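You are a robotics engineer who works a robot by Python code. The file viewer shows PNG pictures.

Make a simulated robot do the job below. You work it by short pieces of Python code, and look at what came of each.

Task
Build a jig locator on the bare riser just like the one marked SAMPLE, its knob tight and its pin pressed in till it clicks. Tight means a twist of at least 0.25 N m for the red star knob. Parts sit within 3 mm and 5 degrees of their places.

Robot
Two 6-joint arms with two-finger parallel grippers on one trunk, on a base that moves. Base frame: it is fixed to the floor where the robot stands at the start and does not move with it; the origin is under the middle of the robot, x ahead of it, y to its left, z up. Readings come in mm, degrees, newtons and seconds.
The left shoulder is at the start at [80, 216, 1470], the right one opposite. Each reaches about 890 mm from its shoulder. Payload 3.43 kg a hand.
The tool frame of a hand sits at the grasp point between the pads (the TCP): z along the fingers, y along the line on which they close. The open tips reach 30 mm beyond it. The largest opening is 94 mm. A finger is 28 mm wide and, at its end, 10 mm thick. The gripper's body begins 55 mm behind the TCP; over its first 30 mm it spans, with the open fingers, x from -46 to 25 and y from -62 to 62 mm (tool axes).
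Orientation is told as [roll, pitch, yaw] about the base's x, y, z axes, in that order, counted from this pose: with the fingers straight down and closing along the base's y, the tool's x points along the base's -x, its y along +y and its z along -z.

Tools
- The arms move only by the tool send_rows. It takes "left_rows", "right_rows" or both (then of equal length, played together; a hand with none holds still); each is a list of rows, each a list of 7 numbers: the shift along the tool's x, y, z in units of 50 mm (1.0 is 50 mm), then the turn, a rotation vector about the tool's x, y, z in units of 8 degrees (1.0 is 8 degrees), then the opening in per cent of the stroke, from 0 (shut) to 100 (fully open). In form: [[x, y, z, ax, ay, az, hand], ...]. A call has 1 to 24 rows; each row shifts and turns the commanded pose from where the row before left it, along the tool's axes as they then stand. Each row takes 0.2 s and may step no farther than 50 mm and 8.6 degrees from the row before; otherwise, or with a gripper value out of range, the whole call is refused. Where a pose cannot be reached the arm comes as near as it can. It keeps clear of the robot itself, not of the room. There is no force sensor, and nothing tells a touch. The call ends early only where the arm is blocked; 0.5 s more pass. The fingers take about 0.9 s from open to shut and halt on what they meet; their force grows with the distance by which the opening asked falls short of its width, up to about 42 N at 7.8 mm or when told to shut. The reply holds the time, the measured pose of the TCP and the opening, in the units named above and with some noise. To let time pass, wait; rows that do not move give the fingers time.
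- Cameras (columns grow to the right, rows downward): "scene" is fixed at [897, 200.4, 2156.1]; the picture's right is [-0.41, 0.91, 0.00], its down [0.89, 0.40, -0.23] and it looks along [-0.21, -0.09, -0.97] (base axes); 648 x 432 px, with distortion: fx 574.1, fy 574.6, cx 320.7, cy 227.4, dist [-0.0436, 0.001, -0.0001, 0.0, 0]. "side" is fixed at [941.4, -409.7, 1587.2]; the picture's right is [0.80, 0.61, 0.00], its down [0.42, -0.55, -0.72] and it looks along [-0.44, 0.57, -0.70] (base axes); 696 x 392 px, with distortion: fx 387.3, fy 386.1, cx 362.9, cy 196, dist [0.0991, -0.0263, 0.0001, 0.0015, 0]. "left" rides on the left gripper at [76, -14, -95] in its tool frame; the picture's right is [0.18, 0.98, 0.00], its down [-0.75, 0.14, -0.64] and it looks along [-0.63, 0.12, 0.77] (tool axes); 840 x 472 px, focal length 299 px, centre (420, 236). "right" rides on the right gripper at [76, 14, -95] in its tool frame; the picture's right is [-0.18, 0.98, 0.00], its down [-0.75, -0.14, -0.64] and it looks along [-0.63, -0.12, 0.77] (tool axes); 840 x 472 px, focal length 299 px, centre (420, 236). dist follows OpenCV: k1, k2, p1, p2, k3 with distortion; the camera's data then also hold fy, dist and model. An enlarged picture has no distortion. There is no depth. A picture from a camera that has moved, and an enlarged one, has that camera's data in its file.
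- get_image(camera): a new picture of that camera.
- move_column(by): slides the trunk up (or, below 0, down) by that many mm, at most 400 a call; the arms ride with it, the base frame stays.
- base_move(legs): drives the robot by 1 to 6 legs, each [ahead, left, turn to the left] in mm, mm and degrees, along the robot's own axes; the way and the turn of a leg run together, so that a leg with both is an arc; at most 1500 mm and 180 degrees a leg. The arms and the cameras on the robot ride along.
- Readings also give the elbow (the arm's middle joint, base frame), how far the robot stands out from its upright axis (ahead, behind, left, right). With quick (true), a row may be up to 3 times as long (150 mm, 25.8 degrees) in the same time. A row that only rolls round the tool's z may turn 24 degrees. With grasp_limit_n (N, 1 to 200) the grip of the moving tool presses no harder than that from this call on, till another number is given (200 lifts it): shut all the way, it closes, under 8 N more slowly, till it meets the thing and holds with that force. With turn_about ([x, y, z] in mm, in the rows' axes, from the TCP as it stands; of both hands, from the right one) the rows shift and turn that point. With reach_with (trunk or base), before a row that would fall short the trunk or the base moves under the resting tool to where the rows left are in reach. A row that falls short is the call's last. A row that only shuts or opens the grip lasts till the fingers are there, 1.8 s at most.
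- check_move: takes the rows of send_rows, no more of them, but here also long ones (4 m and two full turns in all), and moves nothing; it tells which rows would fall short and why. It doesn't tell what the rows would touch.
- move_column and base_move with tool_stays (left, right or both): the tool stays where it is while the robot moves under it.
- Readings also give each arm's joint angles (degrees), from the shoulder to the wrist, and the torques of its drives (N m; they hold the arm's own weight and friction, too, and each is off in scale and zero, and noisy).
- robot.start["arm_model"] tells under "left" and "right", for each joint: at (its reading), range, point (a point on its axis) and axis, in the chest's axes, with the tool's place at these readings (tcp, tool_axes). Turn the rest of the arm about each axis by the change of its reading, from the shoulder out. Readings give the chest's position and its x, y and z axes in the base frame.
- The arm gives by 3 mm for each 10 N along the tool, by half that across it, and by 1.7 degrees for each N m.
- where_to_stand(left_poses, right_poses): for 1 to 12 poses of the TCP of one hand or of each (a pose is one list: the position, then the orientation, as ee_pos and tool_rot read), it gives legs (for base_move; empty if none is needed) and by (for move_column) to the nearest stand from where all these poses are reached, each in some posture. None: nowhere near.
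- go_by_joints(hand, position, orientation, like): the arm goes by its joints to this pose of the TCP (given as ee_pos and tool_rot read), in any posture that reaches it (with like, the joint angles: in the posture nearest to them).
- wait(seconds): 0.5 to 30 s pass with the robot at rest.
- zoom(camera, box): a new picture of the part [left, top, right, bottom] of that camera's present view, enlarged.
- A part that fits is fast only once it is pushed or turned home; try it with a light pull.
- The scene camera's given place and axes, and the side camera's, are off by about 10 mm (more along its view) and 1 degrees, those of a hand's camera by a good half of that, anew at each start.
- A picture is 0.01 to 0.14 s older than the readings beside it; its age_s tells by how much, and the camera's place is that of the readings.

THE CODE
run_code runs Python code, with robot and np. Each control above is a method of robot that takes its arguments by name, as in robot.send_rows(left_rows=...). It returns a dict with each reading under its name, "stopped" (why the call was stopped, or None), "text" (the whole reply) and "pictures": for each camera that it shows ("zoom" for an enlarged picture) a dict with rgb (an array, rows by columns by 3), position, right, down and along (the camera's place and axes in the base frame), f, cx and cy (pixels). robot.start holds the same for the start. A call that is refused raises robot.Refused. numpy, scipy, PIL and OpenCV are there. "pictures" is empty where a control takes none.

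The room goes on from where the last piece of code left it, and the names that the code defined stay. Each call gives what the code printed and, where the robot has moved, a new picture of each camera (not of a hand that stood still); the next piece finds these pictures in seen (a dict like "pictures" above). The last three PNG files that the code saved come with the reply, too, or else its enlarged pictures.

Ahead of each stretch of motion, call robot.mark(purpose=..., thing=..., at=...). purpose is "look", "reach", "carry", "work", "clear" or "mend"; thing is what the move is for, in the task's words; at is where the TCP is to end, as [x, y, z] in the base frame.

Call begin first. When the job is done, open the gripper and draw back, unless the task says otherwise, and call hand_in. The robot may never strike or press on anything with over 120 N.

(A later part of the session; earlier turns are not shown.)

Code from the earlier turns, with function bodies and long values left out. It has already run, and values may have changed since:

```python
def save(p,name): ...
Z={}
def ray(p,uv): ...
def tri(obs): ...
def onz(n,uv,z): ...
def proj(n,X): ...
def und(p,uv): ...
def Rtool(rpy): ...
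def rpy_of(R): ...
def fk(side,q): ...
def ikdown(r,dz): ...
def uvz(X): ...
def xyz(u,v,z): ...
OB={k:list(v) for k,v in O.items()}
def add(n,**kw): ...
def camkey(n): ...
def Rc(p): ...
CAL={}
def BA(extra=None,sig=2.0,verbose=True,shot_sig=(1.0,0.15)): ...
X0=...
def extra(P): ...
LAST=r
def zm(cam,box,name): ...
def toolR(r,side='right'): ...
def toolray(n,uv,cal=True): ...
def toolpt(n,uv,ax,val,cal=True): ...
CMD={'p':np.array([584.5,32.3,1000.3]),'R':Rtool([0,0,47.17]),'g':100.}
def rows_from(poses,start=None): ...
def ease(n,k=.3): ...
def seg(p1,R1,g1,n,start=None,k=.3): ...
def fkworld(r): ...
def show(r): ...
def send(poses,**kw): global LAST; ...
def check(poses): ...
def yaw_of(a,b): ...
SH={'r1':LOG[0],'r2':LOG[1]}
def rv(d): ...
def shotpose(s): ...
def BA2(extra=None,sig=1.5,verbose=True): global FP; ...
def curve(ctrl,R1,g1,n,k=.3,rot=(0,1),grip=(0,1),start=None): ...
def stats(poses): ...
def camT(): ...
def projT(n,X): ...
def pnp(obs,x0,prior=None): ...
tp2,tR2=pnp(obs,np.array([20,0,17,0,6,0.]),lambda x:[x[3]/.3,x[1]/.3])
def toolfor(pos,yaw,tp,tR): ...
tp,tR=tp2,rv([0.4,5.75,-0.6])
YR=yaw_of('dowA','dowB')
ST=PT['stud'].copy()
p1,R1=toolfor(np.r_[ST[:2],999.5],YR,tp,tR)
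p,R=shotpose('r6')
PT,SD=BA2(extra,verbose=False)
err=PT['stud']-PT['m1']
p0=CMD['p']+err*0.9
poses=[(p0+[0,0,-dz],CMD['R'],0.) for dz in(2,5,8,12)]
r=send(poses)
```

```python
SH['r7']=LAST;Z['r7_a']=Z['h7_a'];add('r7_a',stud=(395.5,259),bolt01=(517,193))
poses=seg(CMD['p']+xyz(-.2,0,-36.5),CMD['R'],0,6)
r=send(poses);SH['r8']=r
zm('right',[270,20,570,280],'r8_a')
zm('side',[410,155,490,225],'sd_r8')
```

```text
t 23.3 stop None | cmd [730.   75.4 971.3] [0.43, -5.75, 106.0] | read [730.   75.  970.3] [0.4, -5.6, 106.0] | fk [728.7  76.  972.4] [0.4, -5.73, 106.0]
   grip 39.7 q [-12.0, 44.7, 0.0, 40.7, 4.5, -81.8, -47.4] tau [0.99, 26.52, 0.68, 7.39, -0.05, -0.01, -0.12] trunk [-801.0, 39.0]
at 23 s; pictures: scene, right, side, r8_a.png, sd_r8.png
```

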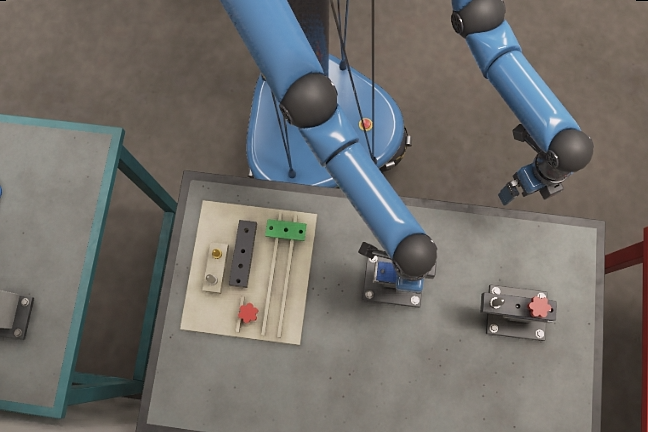

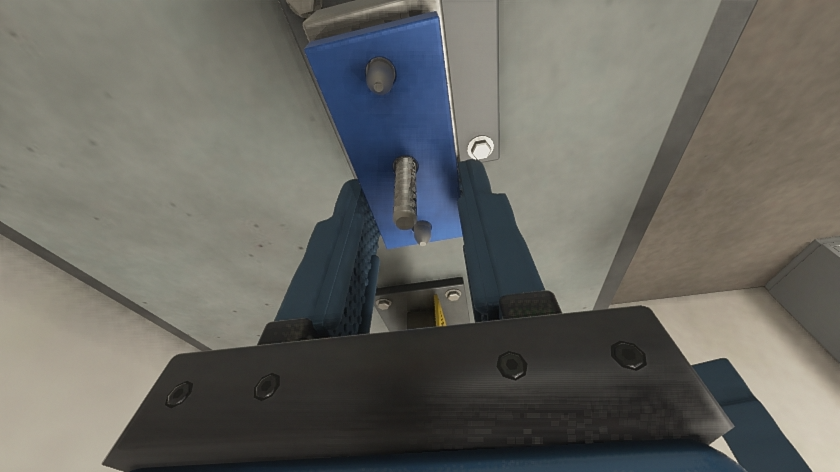

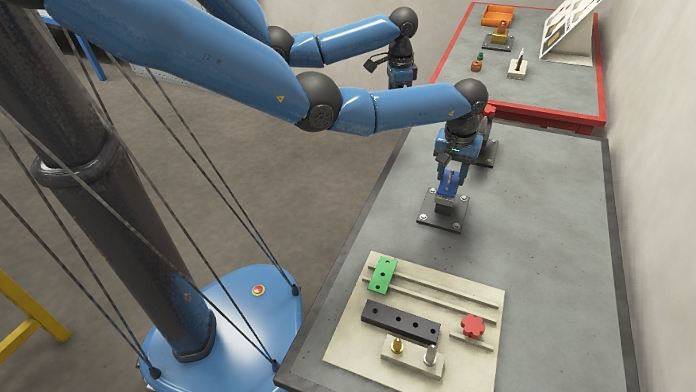

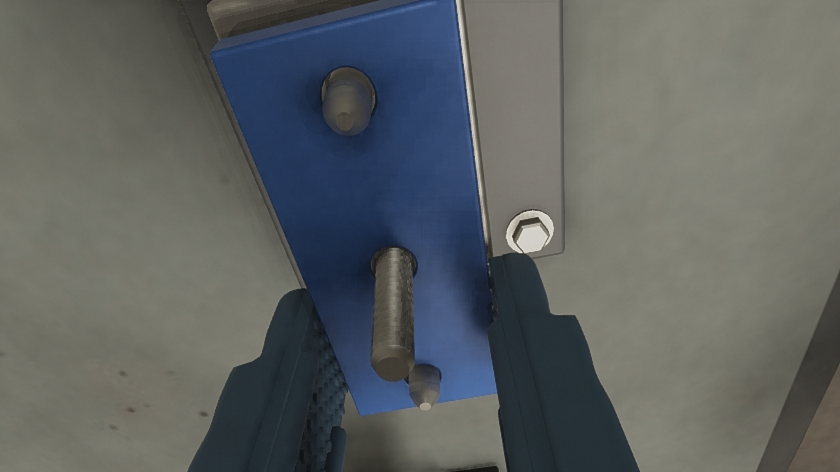

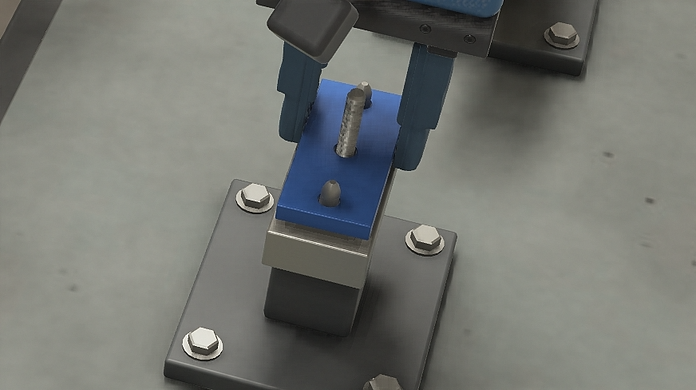

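```python
add('r8_a',stud=(392,367),dowA=(345.5,122),dowB=(425.5,406),bolt01=(531,237))
add('sd_r8',stud=(356,93),dowA=(332.5,182),dowB=(365,83))
PT,SD=BA2(extra,verbose=False)
for k in['stud','dowA','dowB','top00','k0','k2','k3','kc00','kc10','kc01','kc11','h01','h11','pinG']: print(k,uvz(PT[k]),SD[k])
yk=yaw_of('k0','k3');cb=(PT['kc00']+PT['kc10']+PT['kc01']+PT['kc11'])/4;print(yk,uvz(cb))
robot.mark(purpose='clear',thing='blue shim',at=(CMD['p']+xyz(0,-20,30)).round().tolist())
r=send([(CMD['p'],CMD['R'],54.)])
zm('right',[270,20,570,280],'r8_b')
tgt=np.r_[cb[:2],889.5]
poses=curve([CMD['p']+xyz(0,-5,35),xyz(727,-20,1012),xyz(712,-230,1000),tgt+[0,0,85],tgt+[0,0,50],tgt+[0,0,25],tgt],Rtool([0,0,yk]),49.5,18,k=.22,rot=(.2,.82),grip=(.3,.4))
stats(poses);check(poses)
robot.mark(purpose='reach',thing='black bar',at=tgt.round().tolist())
r=send(poses);SH['r9']=r
zm('right',[250,0,590,300],'r9_a')
zm('side',[350,280,470,380],'sd_r9')
```

```text
stud [728.2  56.2 984.7] [0.3 0.6 1.1]
dowA [727.9  22.3 962.9] [0.3 0.6 1.1]
dowB [728.6  90.  963. ] [0.4 0.6 1.1]
top00 [706.5   7.2 940.7] [0.3 0.5 1.1]
k0 [ 657.7 -286.8  877.2] [0.5 0.7 1.1]
k2 [ 739.6 -287.7  877.2] [0.5 0.7 1.1]
k3 [ 773.4 -288.1  877.2] [0.5 0.7 1.1]
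kc00 [ 635.2 -306.1  877.2] [0.5 0.7 1.1]
kc10 [ 784.  -307.5  877.1] [0.6 0.7 1.1]
kc01 [ 635.6 -266.6  877.2] [0.6 0.7 1.1]
kc11 [ 784.2 -268.4  877.2] [0.5 0.7 1.1]
h01 [ 694.2 -323.3  877. ] [0.6 0.7 1.1]
h11 [ 803.5 -324.7  877. ] [0.6 0.8 1.1]
pinG [ 718.6 -343.5  912. ] [0.6 0.7 1.2]
16.659530266433542 [ 709.7 -287.1  877.2]
t 24.0 stop None | cmd [730.   75.4 971.3] [0.43, -5.75, 106.0] | read [729.3  74.9 970.6] [0.3, -5.7, 105.9] | fk [728.7  75.5 972. ] [0.27, -5.72, 105.92]
   grip 50.8 q [-12.0, 44.5, 0.0, 41.0, 4.4, -81.8, -47.3] tau [0.96, 27.62, 0.71, 6.96, 0.07, -0.06, -0.16] trunk [-801.0, 39.0]
max step 30.76747902160451 max turn 9.629234697296333 [[730, 74, 979], [730, 65, 991], [729, 45, 1002], [728, 15, 1007], [726, -16, 1009], [724, -47, 1008], [723, -77, 1008], [721, -108, 1006], [719, -139, 1004], [716, -169, 1002], [714, -200, 998], [713, -230, 993], [711, -259, 985], [710, -283, 966], [710, -287, 936], [710, -287, 912], [710, -287, 897], [710, -287, 890]]
every row is in reach
Traceback (most recent call last):
  File "code33", line 14, in <module>
    r=send(poses);SH['r9']=r
  File "code17", line 28, in send
    r=robot.send_rows(right_rows=rows,**kw)
Refused: row 6 steps farther than a row can; nothing moved
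at 24 s; pictures: scene, right, side, r8_b.png
```

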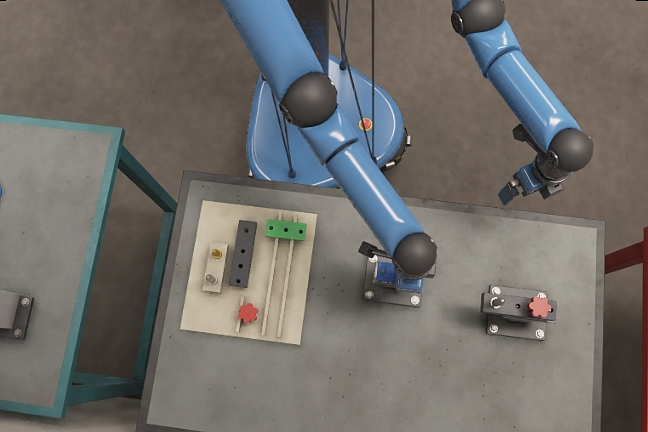

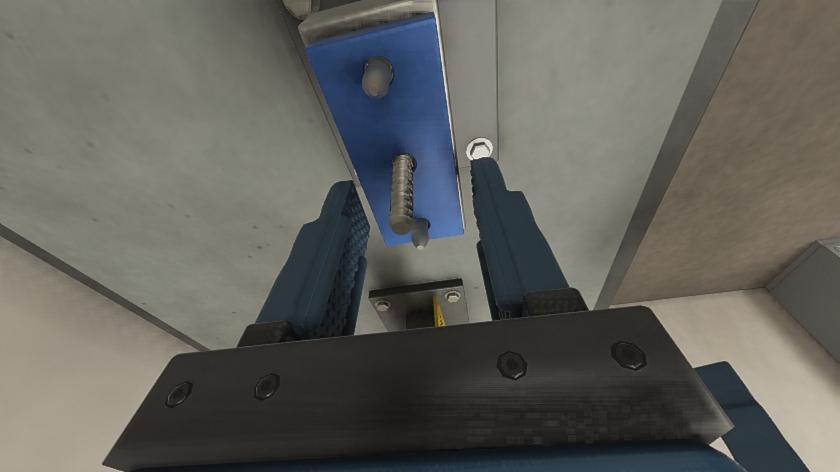

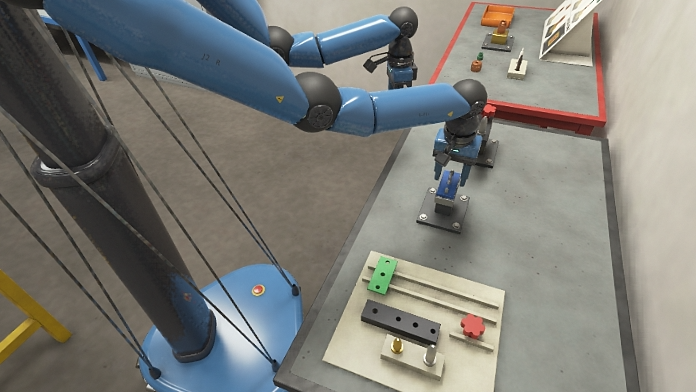

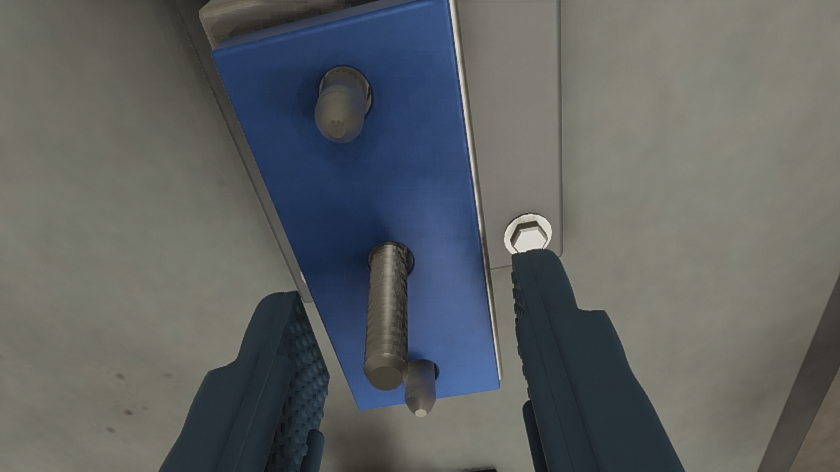

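```python
poses=curve([CMD['p']+xyz(0,-5,35),xyz(727,-20,1012),xyz(712,-230,1000),tgt+[0,0,85],tgt+[0,0,50],tgt+[0,0,25],tgt],Rtool([0,0,yk]),49.5,19,k=.22,rot=(.16,.84),grip=(.3,.31))
stats(poses)
robot.mark(purpose='reach',thing='black bar',at=tgt.round().tolist())
r=send(poses);SH['r9']=r
zm('right',[250,0,590,300],'r9_a')
zm('side',[350,280,470,380],'sd_r9')
```

```text
max step 29.21815121904663 max turn 8.337482132790665 [[730, 74, 978], [730, 67, 990], [729, 49, 1001], [728, 22, 1007], [727, -7, 1009], [725, -37, 1009], [723, -66, 1008], [721, -95, 1007], [719, -124, 1005], [718, -153, 1003], [716, -182, 1000], [714, -211, 997], [712, -240, 991], [711, -267, 981], [710, -285, 959], [710, -287, 931], [710, -287, 910], [710, -287, 897], [710, -287, 890]]
t 28.2 stop None | cmd [ 709.7 -287.1  889.5] [0.0, 0.0, 16.66] | read [ 710.1 -289.   887.9] [-0.1, -0.1, 16.5] | fk [ 708.7 -287.3  889.9] [-0.08, -0.12, 16.42]
   grip 46.6 q [22.5, 11.2, 0.0, 80.6, -0.1, -91.7, 8.2] tau [0.18, 15.51, 0.67, 7.72, -0.02, -0.18, -0.09] trunk [-801.0, 39.0]
at 28 s; pictures: scene, right, side, r9_a.png, sd_r9.png
```

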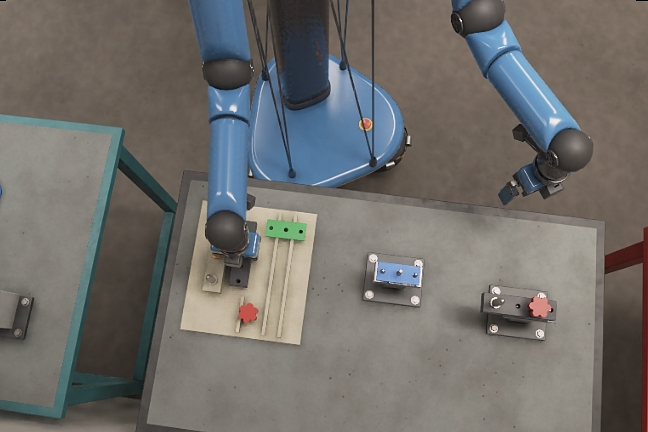

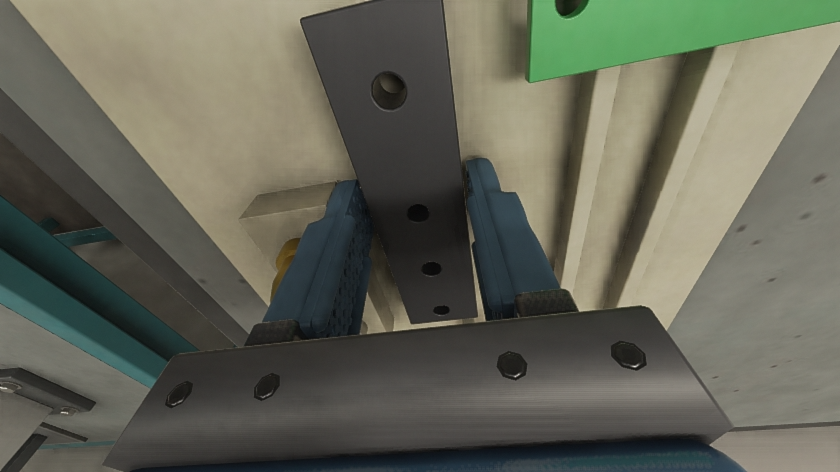

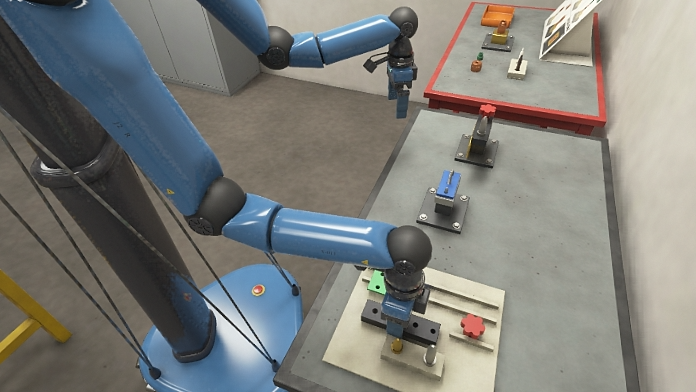

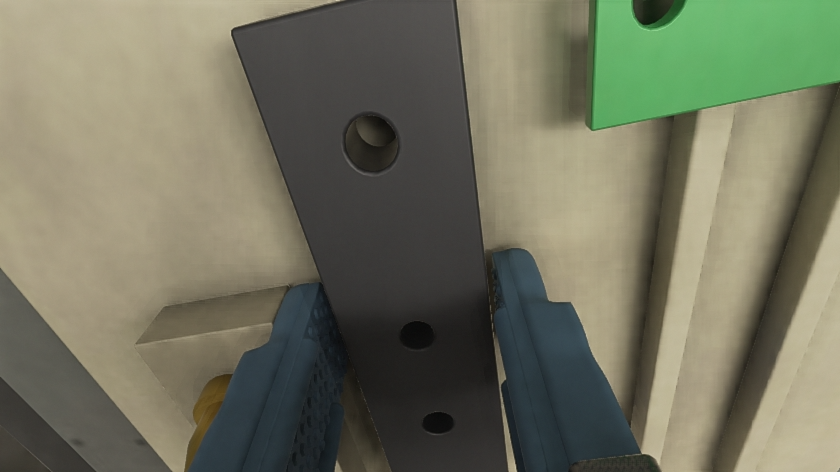

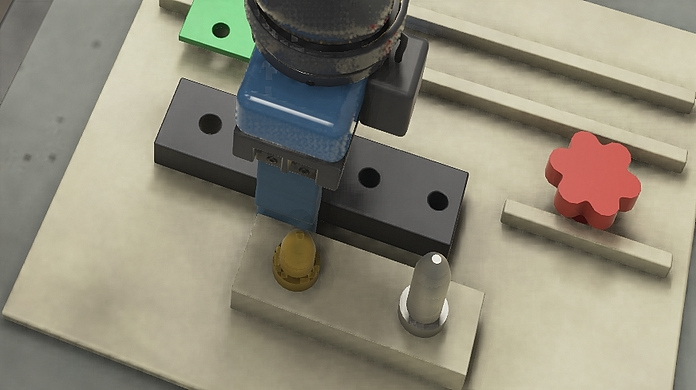

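```python
add('r9_a',k0=(372,143.5),k1=(417,335.5),k2=(438,423),kc00=(232,30),h00=(136,343),hb00=(164,307))
add('sd_r9',k0=(210,123.5),k2=(368.5,177.5),k3=(437.5,200.5),pinS=(436.5,258.5))
r=send([(CMD['p'],CMD['R'],0.),(CMD['p'],CMD['R'],0.)]);SH['r10']=r
zm('right',[250,0,590,330],'r10_a')
zm('right',[340,190,520,330],'r10_b')
PT,SD=BA2(extra)
```

```text
t 29.6 stop None | cmd [ 709.7 -287.1  889.5] [0.0, 0.0, 16.66] | read [ 709.8 -286.9  889.7] [-0.1, -0.1, 16.5] | fk [ 708.7 -287.3  890.5] [-0.08, -0.12, 16.52]
   grip 40.1 q [22.5, 11.2, 0.0, 80.7, -0.1, -91.8, 8.1] tau [0.86, 15.81, 0.6, 7.01, -0.15, -0.08, -0.06] trunk [-801.0, 39.0]
rms 0.66 [('stud', 'l_riser', [0.0, 3.0]), ('bolt00', 'l_riser', [0.0, 4.0]), ('bolt01', 'l_riser', [-1.0, 3.0])]
tips [[-0.5, -0.7], [0.2, 1.3], [0.7, 1.2], [0.9, -1.3], [-0.7, -0.3], [0.6, 1.5], [0.7, 0.6], [-0.5, -1.1], [-0.2, -0.2], [-0.7, -0.8], [1.6, -5.2], [-0.9, 0.4], [-1.5, -0.1], [-0.8, 1.8]] FP [13.8  1.  29.8]
scene [-1.29, 3.9, 14.95, -0.45, -0.3, 0.69] [3.77, 3.35, 1.95, 0.15, 0.17, 0.09]
side [-4.92, 2.35, 12.44, -0.08, 0.1, 0.03] [2.15, 2.25, 1.56, 0.14, 0.13, 0.1]
left [-1.68, -1.13, 8.43, 0.0, 0.04, -0.03] [1.22, 1.32, 1.38, 0.19, 0.16, 0.15]
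right [1.92, -2.99, 6.63, -0.14, -0.08, -0.04] [0.3, 0.56, 0.85, 0.11, 0.1, 0.09]
r1 [-0.07, 0.2, -0.37, -0.02, -0.01, 0.02] [0.38, 0.35, 0.39, 0.07, 0.07, 0.06]
r2 [0.25, 0.33, -0.16, 0.01, -0.01, -0.02] [0.32, 0.31, 0.36, 0.08, 0.08, 0.07]
r3 [0.18, 0.51, 0.21, 0.01, -0.0, 0.02] [0.32, 0.33, 0.38, 0.08, 0.08, 0.08]
r4 [-0.31, 0.24, 0.04, -0.02, 0.01, -0.02] [0.31, 0.32, 0.44, 0.08, 0.08, 0.08]
r5 [-0.44, -0.52, -0.31, -0.0, 0.0, -0.0] [0.29, 0.32, 0.44, 0.08, 0.08, 0.08]
r6 [-0.16, 0.09, 0.09, 0.0, 0.0, -0.0] [0.36, 0.36, 0.47, 0.08, 0.08, 0.08]
r7 [0.28, 0.0, -0.01, 0.03, 0.02, -0.0] [0.35, 0.39, 0.46, 0.08, 0.08, 0.08]
r8 [0.23, -0.09, 0.5, 0.01, 0.01, 0.0] [0.3, 0.34, 0.45, 0.08, 0.08, 0.08]
r9 [-0.06, -0.78, 0.11, -0.02, 0.0, 0.01] [0.38, 0.46, 0.4, 0.08, 0.08, 0.08]
at 30 s; pictures: scene, right, side, r10_a.png, r10_b.png
```

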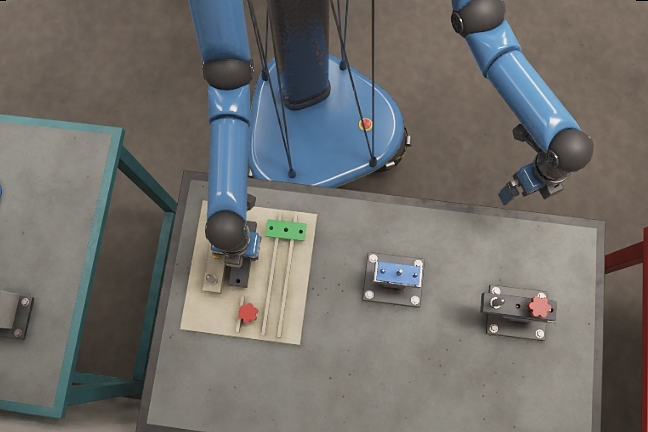

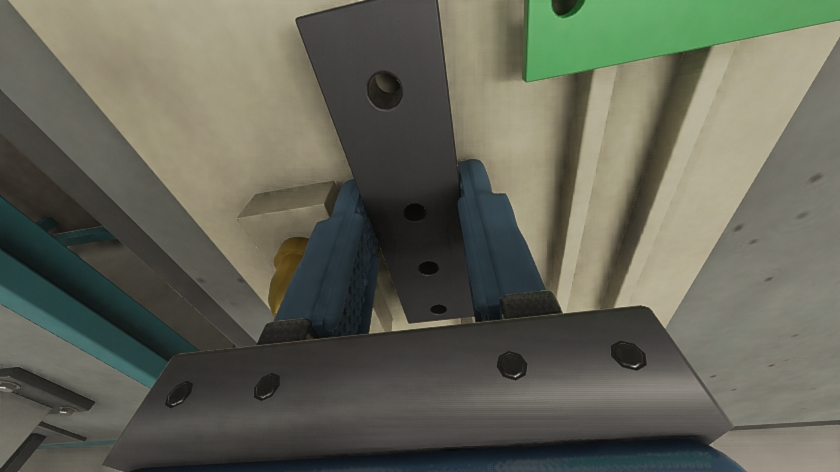

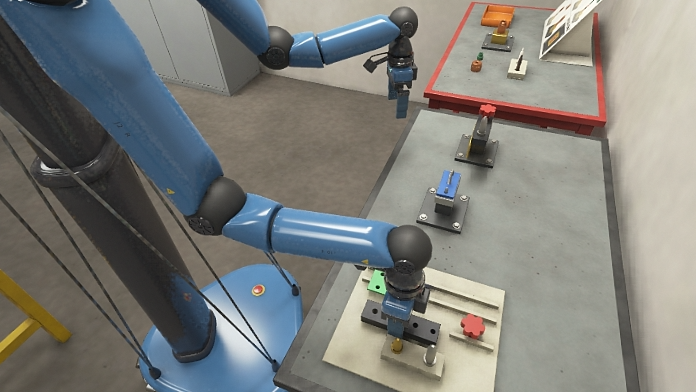

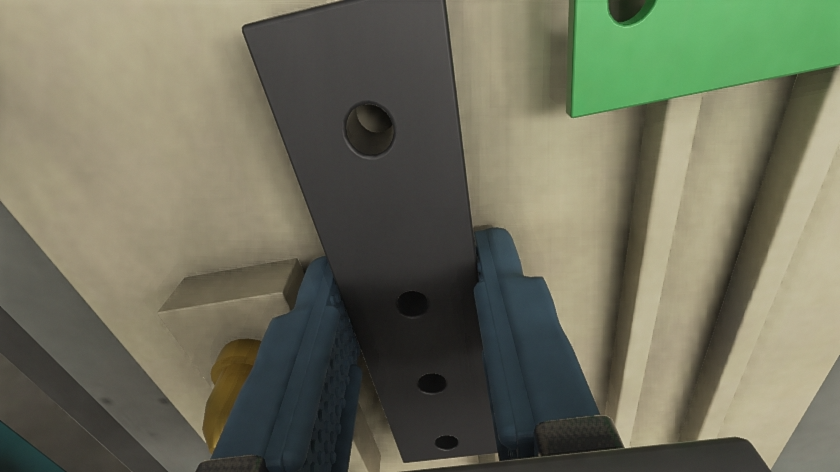

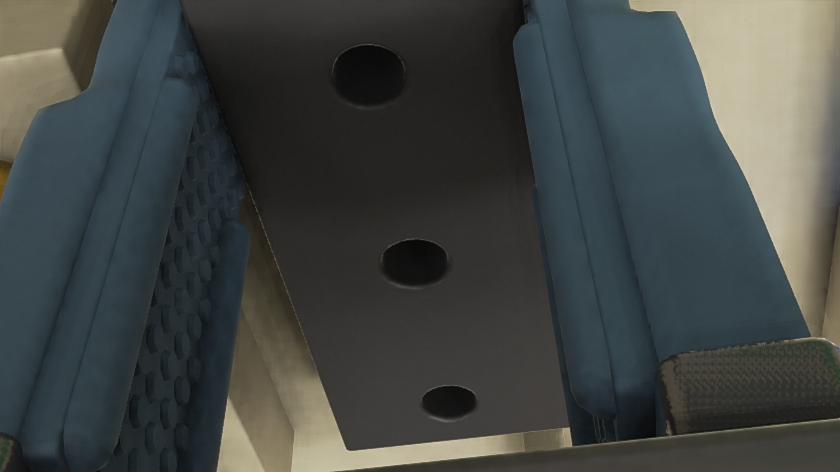

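```python
obs=[('r10_a',(82,0,0),(370,129)),('r10_b',(34,0,0),(368.5,76)),('r10_b',(0,0,0),(415,264.5)),('r10_b',(-34,0,0),(449.5,403)),('r10_b',(-44.6,-19.6,0),(347,450)),('r10_a',(104.6,-19.6,0),(243,26))]
tp,tR=pnp(obs,np.array([-30,0,13,0,0,0.]),lambda x:[x[3]/.3,x[4]/.3])
YR=yaw_of('dowA','dowB');ST=PT['stud'].copy();print(YR,uvz(ST))
p1,R1=toolfor(np.r_[ST[:2],ST[2]+20+5],YR,tp,tR)
c=uvz(CMD['p'])
poses=curve([xyz(c[0],c[1],930),xyz(c[0],c[1],975),xyz(712,-250,1022),xyz(724,-70,1030),p1+xyz(0,-25,4),p1],R1,0,20,k=.22,rot=(.2,.92))
stats(poses);check(poses)
robot.mark(purpose='carry',thing='black bar',at=(p1-[0,0,41]).round().tolist())
r=send(poses);SH['r11']=r
zm('right',[250,0,590,330],'r11_a')
zm('side',[405,145,495,225],'sd_r11')
zm('scene',[330,235,440,310],'sc_r11')
```

```text
pnp [-31.53, 0.17, 14.05, -0.2, 0.05, -0.15] res 1.1
106.76407602844996 [728.3  56.6 984.2]
max step 24.657029239124334 max turn 7.527572496762958 [[710, -287, 895], [710, -287, 907], [710, -287, 924], [710, -286, 946], [710, -281, 970], [711, -270, 992], [712, -250, 1007], [714, -227, 1015], [715, -203, 1020], [717, -179, 1023], [718, -154, 1025], [720, -130, 1027], [722, -105, 1028], [723, -81, 1028], [725, -56, 1028], [726, -31, 1028], [727, -9, 1027], [728, 8, 1025], [728, 19, 1024], [728, 25, 1023]]
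every row is in reach
t 34.6 stop None | cmd [ 728.1   25.  1023.2] [-0.2, -0.05, 106.61] | read [ 728.6   27.4 1023.2] [-0.3, -0.1, 106.7] | fk [ 726.4   26.5 1025.9] [-0.22, -0.06, 106.8]
   grip 40.1 q [-10.1, 38.3, 0.0, 62.3, -0.1, -100.4, -49.6] tau [0.47, 31.51, 0.85, 10.33, -0.07, -0.24, -0.09] trunk [-801.0, 39.0]
at 35 s; pictures: scene, right, side, r11_a.png, sd_r11.png, sc_r11.png
```

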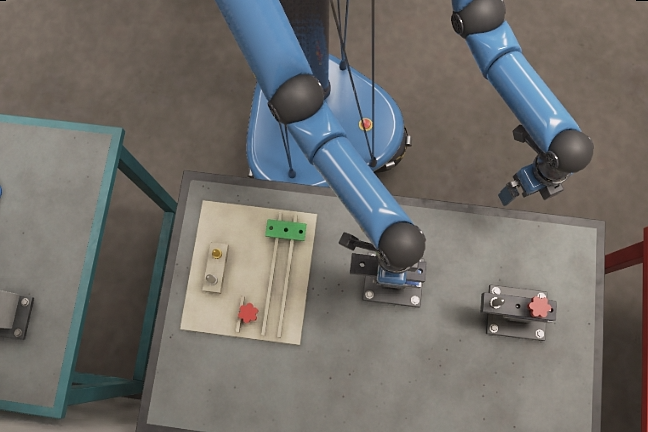

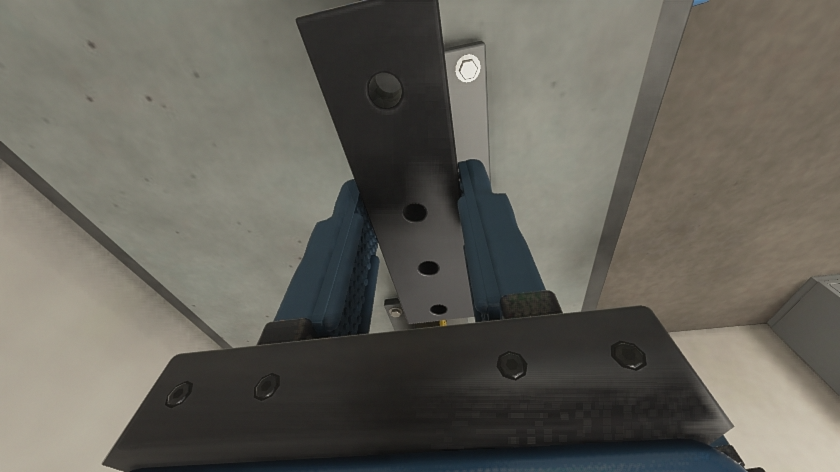

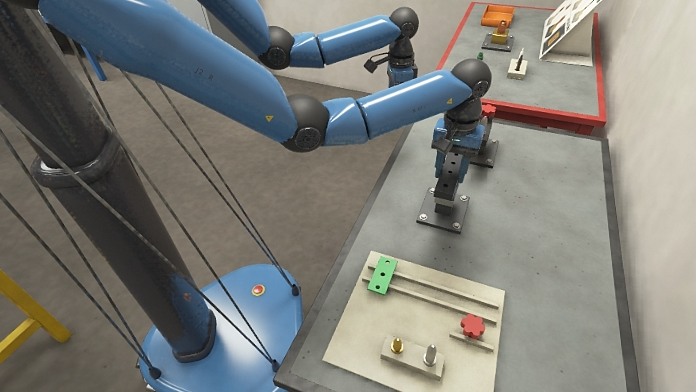

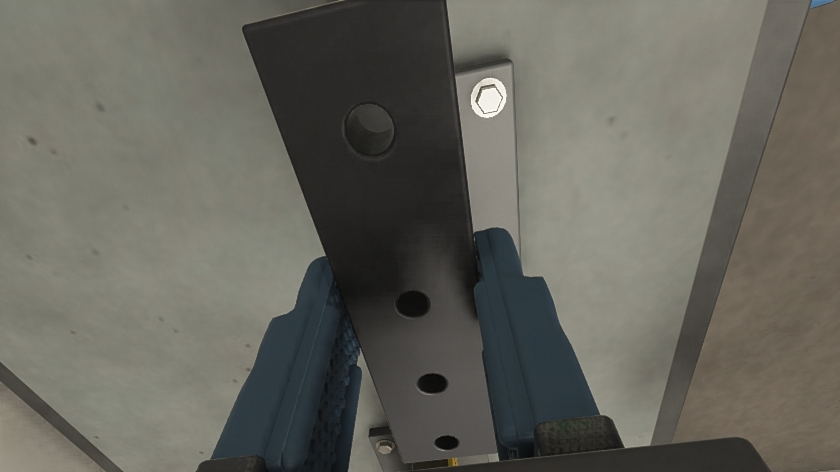

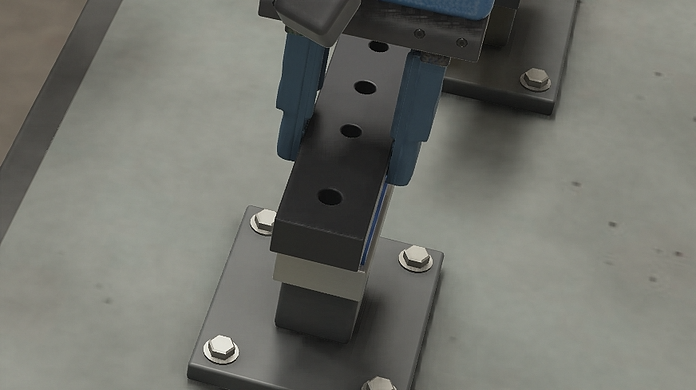

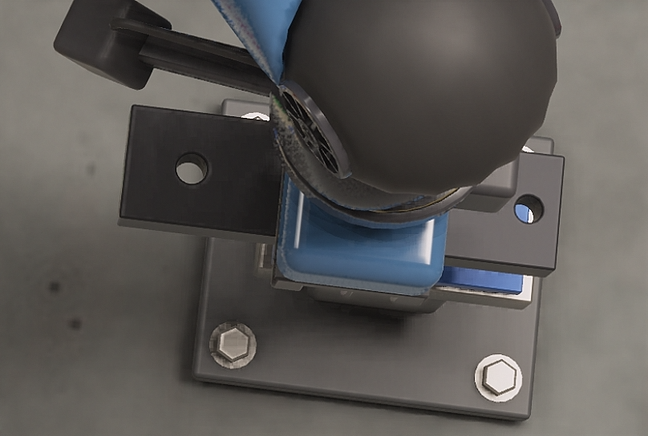

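```python
add('r11_a',q0=(370.5,129.5),q1=(413,304),q2=(432,383),q3=(446.5,442.5),qc10=(243,26),bolt00=(489,99))
add('sd_r11',q0=(330,196.5),q1=(351,131),q2=(365.5,87.5),qc10=(364,237),qc00=(272,222),bolt00=(220.5,345),bolt11=(415,255))
add('sc_r11',q0=(191.5,168),q3=(529,209),qc10=(119,218),qc00=(132,105),bolt10=(232,344),bolt11=(500,376))
PT,SD=BA2(extra)
for k in['q0','q1','q2','q3','stud','dowA','dowB','top00']: print(k,uvz(PT[k]),SD[k])
p,R=shotpose('r11');print(uvz(p+R@tp),rpy_of(R@tR),yaw_of('q0','q3'),yaw_of('dowA','dowB'))
```

```text
rms 0.65 [('stud', 'l_riser', [0.0, 3.0]), ('bolt00', 'l_riser', [0.0, 4.0]), ('bolt01', 'l_riser', [-1.0, 3.0])]
tips [[-0.4, -0.8], [0.2, 1.3], [0.7, 1.3], [1.0, -1.2], [-0.6, -0.3], [0.6, 1.5], [0.8, 0.6], [-0.5, -1.0], [-0.1, -0.2], [-0.6, -0.8], [1.7, -5.2], [-0.8, 0.5], [-1.5, -0.0], [-0.8, 1.8]] FP [13.8  1.  29.8]
scene [-0.28, 2.84, 15.2, -0.5, -0.35, 0.68] [3.39, 3.13, 1.91, 0.14, 0.15, 0.09]
side [-5.33, 2.75, 12.51, -0.06, 0.12, -0.01] [2.05, 2.2, 1.52, 0.14, 0.13, 0.09]
left [-1.8, -1.18, 8.33, 0.01, 0.06, -0.04] [1.21, 1.32, 1.37, 0.19, 0.15, 0.15]
right [1.89, -3.02, 6.66, -0.15, -0.07, -0.05] [0.29, 0.56, 0.85, 0.11, 0.1, 0.09]
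r1 [-0.09, 0.12, -0.37, -0.02, -0.0, 0.02] [0.38, 0.34, 0.38, 0.07, 0.07, 0.06]
r11 [0.86, 0.12, -0.09, 0.0, -0.02, 0.01] [0.4, 0.34, 0.46, 0.08, 0.08, 0.08]
r2 [0.19, 0.33, -0.16, 0.01, -0.01, -0.02] [0.32, 0.31, 0.35, 0.08, 0.08, 0.07]
r3 [0.13, 0.51, 0.22, 0.01, -0.0, 0.02] [0.31, 0.33, 0.38, 0.08, 0.08, 0.08]
r4 [-0.43, 0.2, 0.08, -0.02, 0.01, -0.02] [0.31, 0.31, 0.44, 0.08, 0.08, 0.08]
r5 [-0.51, -0.51, -0.27, -0.0, 0.0, -0.0] [0.29, 0.32, 0.43, 0.08, 0.08, 0.08]
r6 [-0.31, 0.1, 0.07, 0.0, 0.01, -0.0] [0.36, 0.35, 0.46, 0.08, 0.08, 0.08]
r7 [0.17, -0.0, -0.01, 0.02, 0.02, -0.0] [0.34, 0.38, 0.46, 0.08, 0.08, 0.08]
r8 [0.1, -0.1, 0.53, 0.01, 0.01, -0.0] [0.3, 0.34, 0.46, 0.08, 0.08, 0.08]
r9 [-0.07, -0.78, 0.1, -0.02, 0.0, 0.01] [0.38, 0.46, 0.4, 0.08, 0.08, 0.08]
q0 [ 727.2  -23.8 1009.8] [0.4 0.6 1.4]
q1 [ 727.9   27.2 1007. ] [0.6 1.9 2.4]
q2 [ 728.3   64.1 1005.1] [1.1 4.  3.7]
q3 [ 728.    91.9 1011.5] [0.6 0.8 1.4]
stud [728.2  56.5 984.2] [0.3 0.5 1. ]
dowA [727.9  22.7 962.5] [0.3 0.5 1. ]
dowB [728.5  90.4 962.5] [0.4 0.5 1. ]
top00 [706.6   7.6 940.2] [0.3 0.5 1. ]
[ 727.4   57.9 1011.8] [ -0.  -0. 107.] 106.92507651764288 106.77826840060452
at 35 s; pictures: none, as the robot has not moved
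```

```python
p0=CMD['p']+xyz(.5,-1.2,0)
poses=[(p0+[0,0,-dz],CMD['R'],0.) for dz in(2,5,9,13,16)]
r=send(poses);SH['r12']=r
zm('right',[250,0,590,330],'r12_a')
zm('side',[405,145,495,225],'sd_r12')
zm('scene',[330,235,440,310],'sc_r12')
```

```text
t 35.9 stop None | cmd [ 728.6   23.8 1007.2] [-0.2, -0.05, 106.61] | read [ 728.5   24.7 1006.1] [-0.3, -0.2, 106.7] | fk [ 726.8   22.9 1008.8] [-0.22, -0.06, 106.71]
   grip 40.1 q [-9.8, 37.7, 0.0, 60.3, -0.1, -97.8, -49.8] tau [1.28, 30.58, 0.69, 10.66, -0.1, -0.57, -0.14] trunk [-801.0, 39.0]
at 36 s; pictures: scene, right, side, r12_a.png, sd_r12.png, sc_r12.png
```

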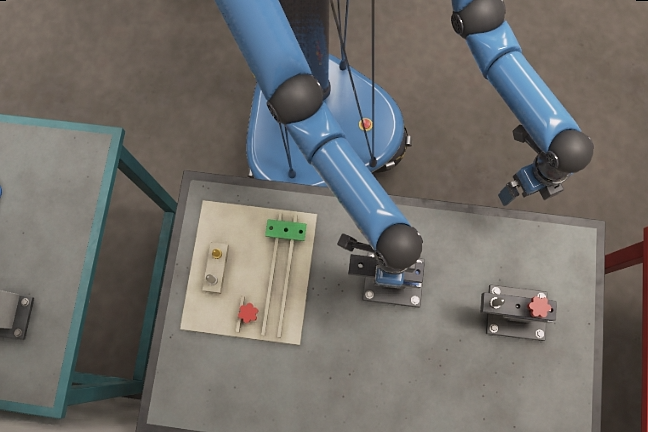

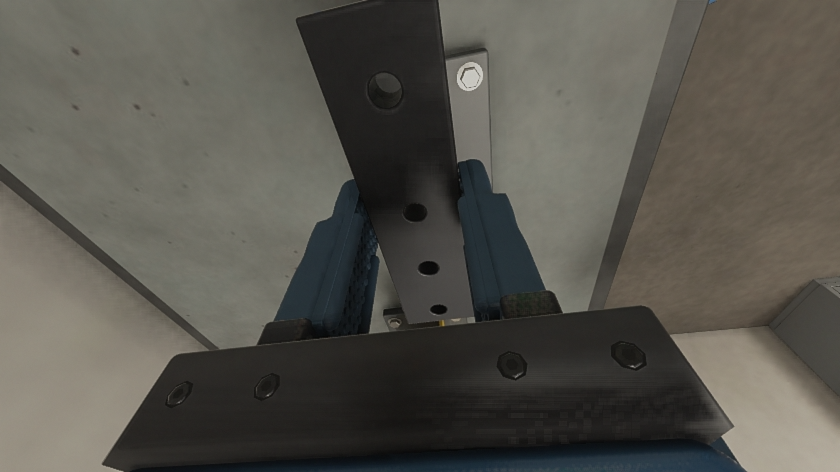

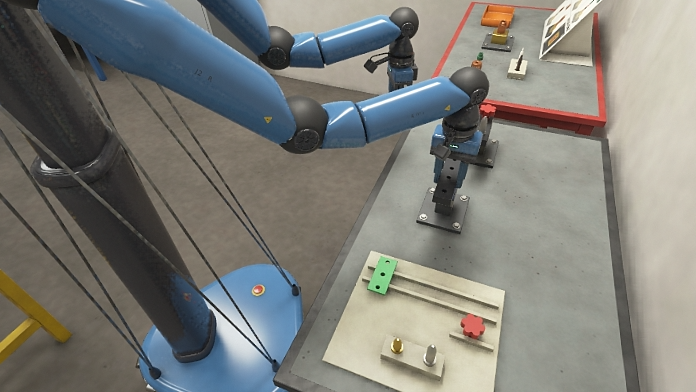

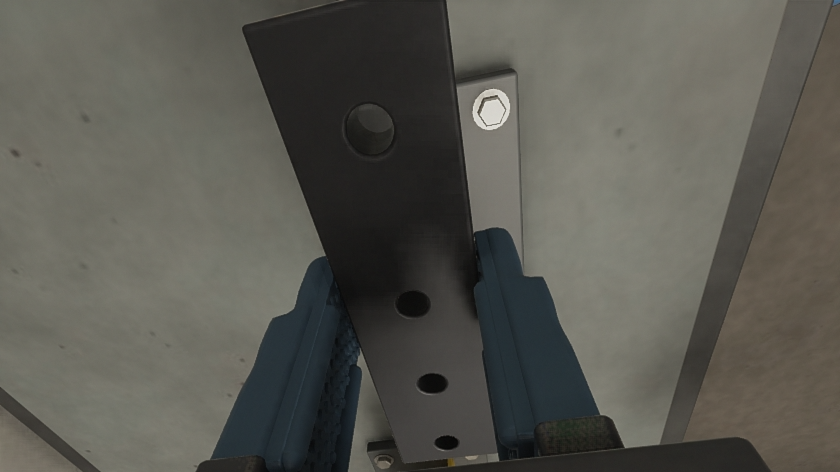

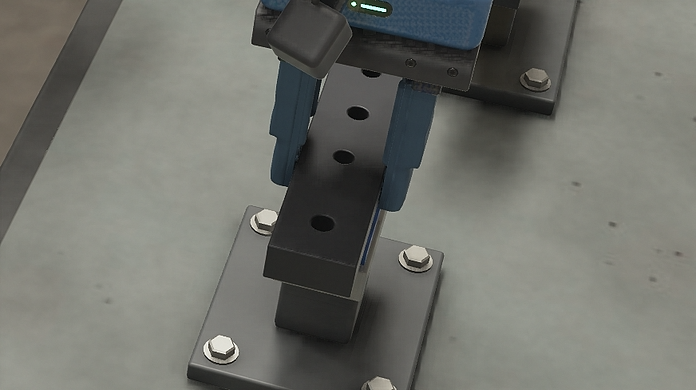

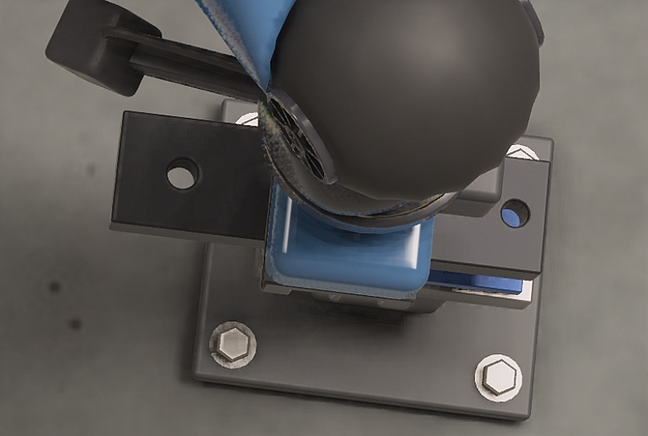

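```python
add('r12_a',w0=(370.5,129.5),w3=(446.5,442.5),wc10=(243,26),bolt00=(491.5,110.5))
add('sd_r12',w0=(322.5,223),wc10=(357,264),wc00=(264,249))
add('sc_r12',w0=(182.5,173),w3=(515.5,213.5),wc10=(110,222),wc00=(123,111))
PT,SD=BA2(extra,verbose=False)
for k in['w0','w3','stud','dowA','dowB']: print(k,uvz(PT[k]),SD[k])
print(uvz(PT['w0']+(PT['w3']-PT['w0'])*82/116))
p,R=shotpose('r12');print(uvz(p+R@tp),rpy_of(R@tR),yaw_of('w0','w3'),yaw_of('dowA','dowB'))
```

```text
w0 [726.8 -26.5 995.3] [0.4 0.6 1.4]
w3 [727.6  89.6 995. ] [0.5 0.8 1.4]
stud [728.2  56.4 984.2] [0.3 0.5 1. ]
dowA [727.9  22.5 962.5] [0.3 0.5 1. ]
dowB [728.5  90.2 962.5] [0.4 0.5 1. ]
[727.4  55.6 995.1]
[727.4  55.5 995.1] [ -0.   -0.  106.9] 106.87434153276693 106.78375326889565
at 36 s; pictures: none, as the robot has not moved
```

```python
poses=curve([CMD['p']+xyz(.6,.3,-6),CMD['p']+xyz(.6,.3,-27.8)],CMD['R'],0,6)
r=send(poses);SH['r13']=r
zm('right',[250,0,590,330],'r13_a')
zm('side',[405,155,495,225],'sd_r13')
zm('scene',[330,235,440,310],'sc_r13')
```

```text
t 37.4 stop None | cmd [729.2  24.1 979.4] [-0.2, -0.05, 106.61] | read [730.4  25.  982. ] [-0.3, -0.1, 106.7] | fk [727.8  25.  983. ] [-0.22, -0.06, 106.81]
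   grip 40.1 q [-9.9, 38.3, 0.0, 54.6, -0.1, -92.7, -49.8] tau [0.67, 29.15, 0.65, 8.83, 0.13, -0.03, -0.19] trunk [-801.0, 39.0]
at 37 s; pictures: scene, right, side, r13_a.png, sd_r13.png, sc_r13.png
```

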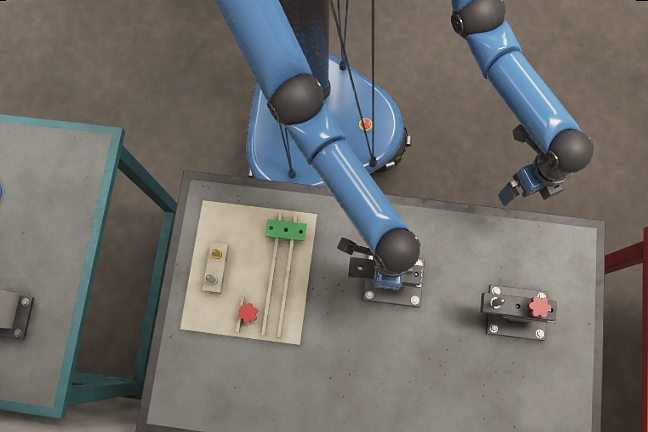

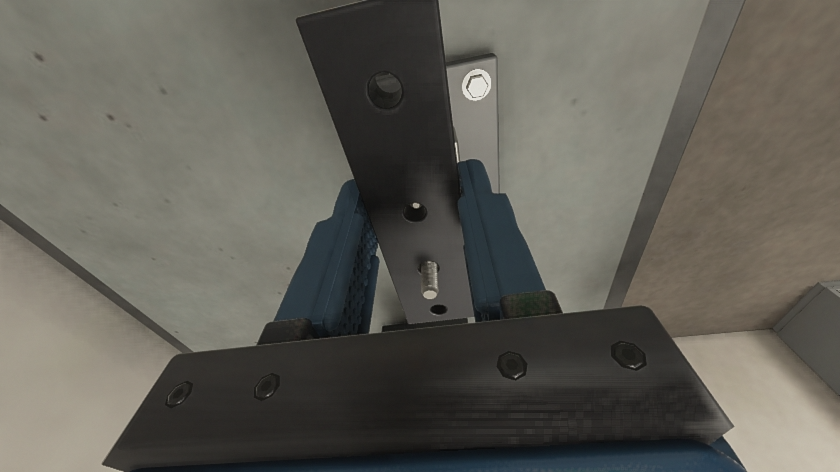

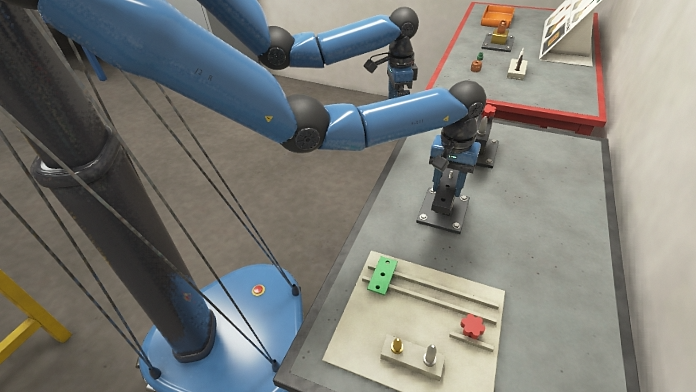

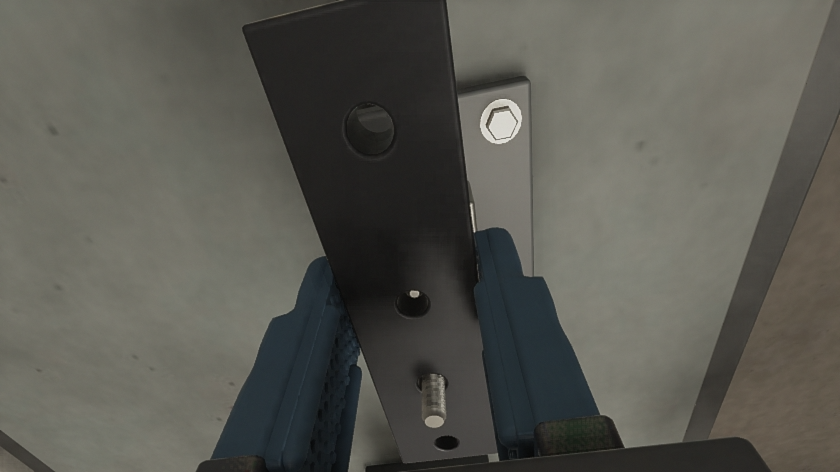

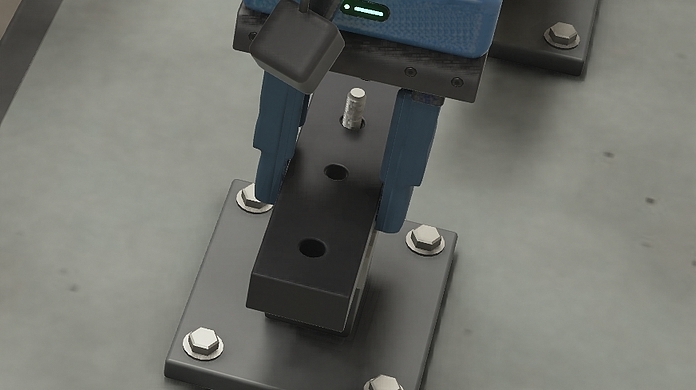

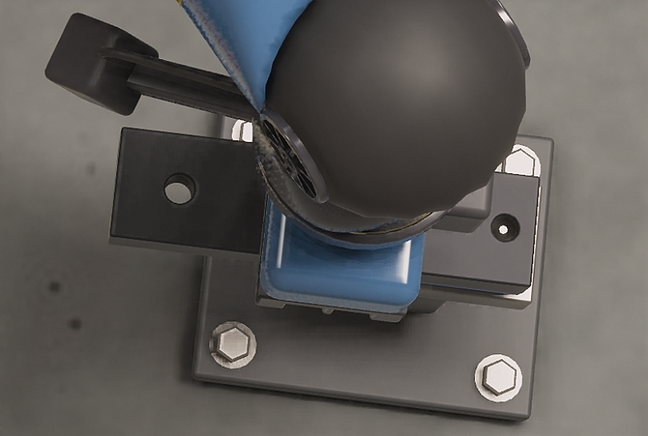

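```python
add('r13_a',y0=(370.5,129.5),y3=(446.5,442.5),yc10=(243,26),bolt00=(502.5,123.5),stud=(434.5,421),dowA=(414.5,293.5))
add('sd_r13',y0=(311.5,247.5),yc10=(347,298),yc00=(252,274),stud=(358,92.5))
add('sc_r13',y0=(181,188),y3=(506,228),yc10=(110,236),yc00=(122,128),dowB=(503,229.5))
PT,SD=BA2(extra,verbose=False)
for k in['y0','y3','yc00','yc10','stud','dowA','dowB','top00','s00','sh1','smp_knob','smp_pin','knob','pinS','h11']: print(k,uvz(PT[k]),SD[k])
zm('scene',[222,295,276,331],'sc_knob')
zm('side',[440,305,505,355],'sd_knob')
zm('side',[405,335,460,380],'sd_pin')
```

```text
y0 [727.7 -25.5 968.2] [0.4 0.6 1.3]
y3 [728.6  90.5 968.3] [0.5 0.8 1.3]
yc00 [708.4 -48.2 967.9] [0.5 0.7 1.4]
yc10 [747.2 -48.3 968. ] [0.4 0.5 1.2]
stud [728.1  56.3 984.4] [0.3 0.5 1. ]
dowA [727.8  22.5 962.7] [0.3 0.5 1. ]
dowB [728.5  90.1 962.7] [0.3 0.5 1. ]
top00 [706.5   7.4 940.4] [0.3 0.4 1. ]
s00 [750.7 231.  967.8] [0.6 0.8 1.2]
sh1 [770.3 301.4 967.7] [0.8 1.  1.2]
smp_knob [ 771.   334.7 1001.6] [0.8 1.2 1.8]
smp_pin [ 769.9  253.4 1023.8] [0.7 1.  1.6]
knob [ 840.8 -253.2  886.7] [0.7 1.1 2.1]
pinS [ 778.4 -343.3  931.4] [0.5 0.6 1. ]
h11 [ 803.8 -323.9  876.3] [0.6 0.6 1. ]
at 37 s; pictures: sc_knob.png, sd_knob.png, sd_pin.png
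```

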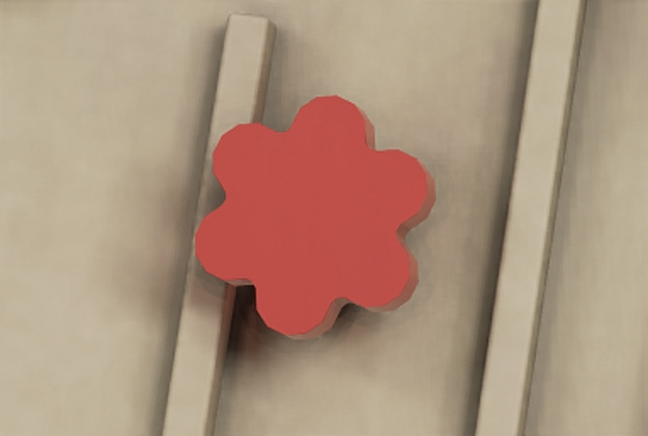

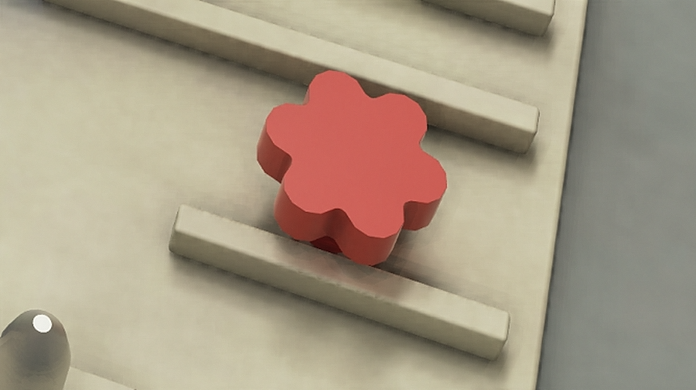

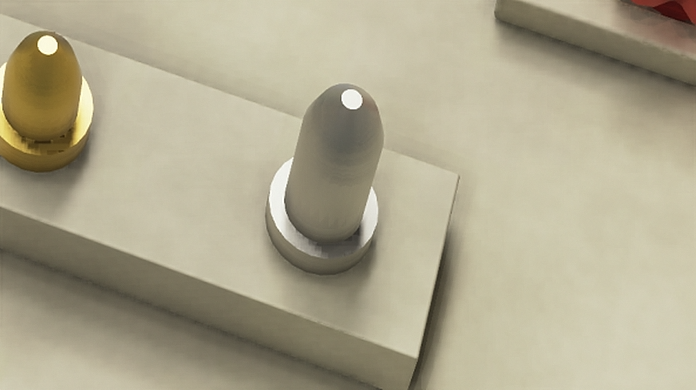

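```python
OB.pop('knob');X0.pop('knob')
add('sc_knob',nA=(288,132),nB=(370,150),nC=(399,233),nD=(335,297),nE=(254,279),nF=(226,194))
add('sd_knob',nB=(304,102),nC=(372,97),nD=(421,150),nE=(406,203),nF=(338,208),nA=(290,152))
add('sd_pin',pinS=(351.5,99),pinG=(47.5,45),h11=(458,174),h10=(417,358))
PT,SD=BA2(extra,verbose=False)
def campose(n):
    c,s=camkey(n)
    if c=='right':
        p,Rt=shotpose(n.split('_')[0]);o,R=camT();return p+Rt@o,Rt@R
    d=CAL[c];R=Rc(Z[n]);return np.array(Z[n]['position'])+R@d[:3],R@rv(d[3:])
def projW(n,X):
    o,R=campose(n);p=Z[n];v=(np.atleast_2d(X)-o)@R
    return np.c_[p['cx']+p['f']*v[:,0]/v[:,2],p['cy']+p['f']*v[:,1]/v[:,2]]
def rayW(n,uv):
    o,R=campose(n);p=Z[n];v=R@np.array([(uv[0]-p['cx'])/p['f'],(uv[1]-p['cy'])/p['f'],1]);return o,v/np.linalg.norm(v)
def onzW(n,uv,z): o,v=rayW(n,uv);return o+v*(z-o[2])/v[2]
def triW(obs):
    A=np.zeros((3,3));b=np.zeros(3)
    for n,uv in obs:
        o,d=rayW(n,uv);M=np.eye(3)-np.outer(d,d);A+=M;b+=M@o
    return np.linalg.solve(A,b)
N=np.array([PT['n'+c] for c in 'ABCDEF']);KC=N.mean(0)
for c,x in zip('ABCDEF',N): d=x-KC;print(c,uvz(x),np.hypot(*d[:2]).round(1),(np.degrees(np.arctan2(d[1],d[0]))%60).round(1),projW('r2_c',x)[0])
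print(uvz(KC),uvz(PT['mat11']))
for uv in[(328,96),(296,333),(196,243),(428,184)]: print(np.linalg.norm(onzW('sc_knob',uv,KC[2])-KC))
# head thickness from notch F's lower end in the side view
for dz in (10,12,14,16): print(dz,projW('sd_knob',PT['nF']-[0,0,dz]),projW('sd_knob',PT['nE']-[0,0,dz]),projW('r2_c',PT['nB']-[0,0,dz]))
```

```text
A [ 826.7 -260.3  890.2] 15.6 40.7 [378.4 136. ]
B [ 828.  -245.2  889. ] 15.7 43.0 [412.8 199.5]
C [ 842.7 -237.9  888.7] 16.2 41.6 [380.6 237. ]
D [ 855.5 -247.9  888.6] 15.7 40.3 [313.5 209.4]
E [ 854.  -262.9  888.6] 15.7 42.9 [275.9 146.6]
F [ 839.3 -270.1  889.1] 16.1 41.1 [306.4 100.8]
[ 841.  -254.   889.1] [ 894.8 -135.4  856.5]
21.36357992424828
21.453685639124366
21.52285646314899
21.562886608322835
10 [[330.  227.9]] [[395.8 222.3]] [[430.5 187.9]]
12 [[328.4 231.9]] [[394.1 226.2]] [[433.8 185.8]]
14 [[326.8 235.8]] [[392.4 230.1]] [[437.1 183.6]]
16 [[325.2 239.7]] [[390.7 234.1]] [[440.3 181.6]]
at 37 s; pictures: none, as the robot has not moved
```

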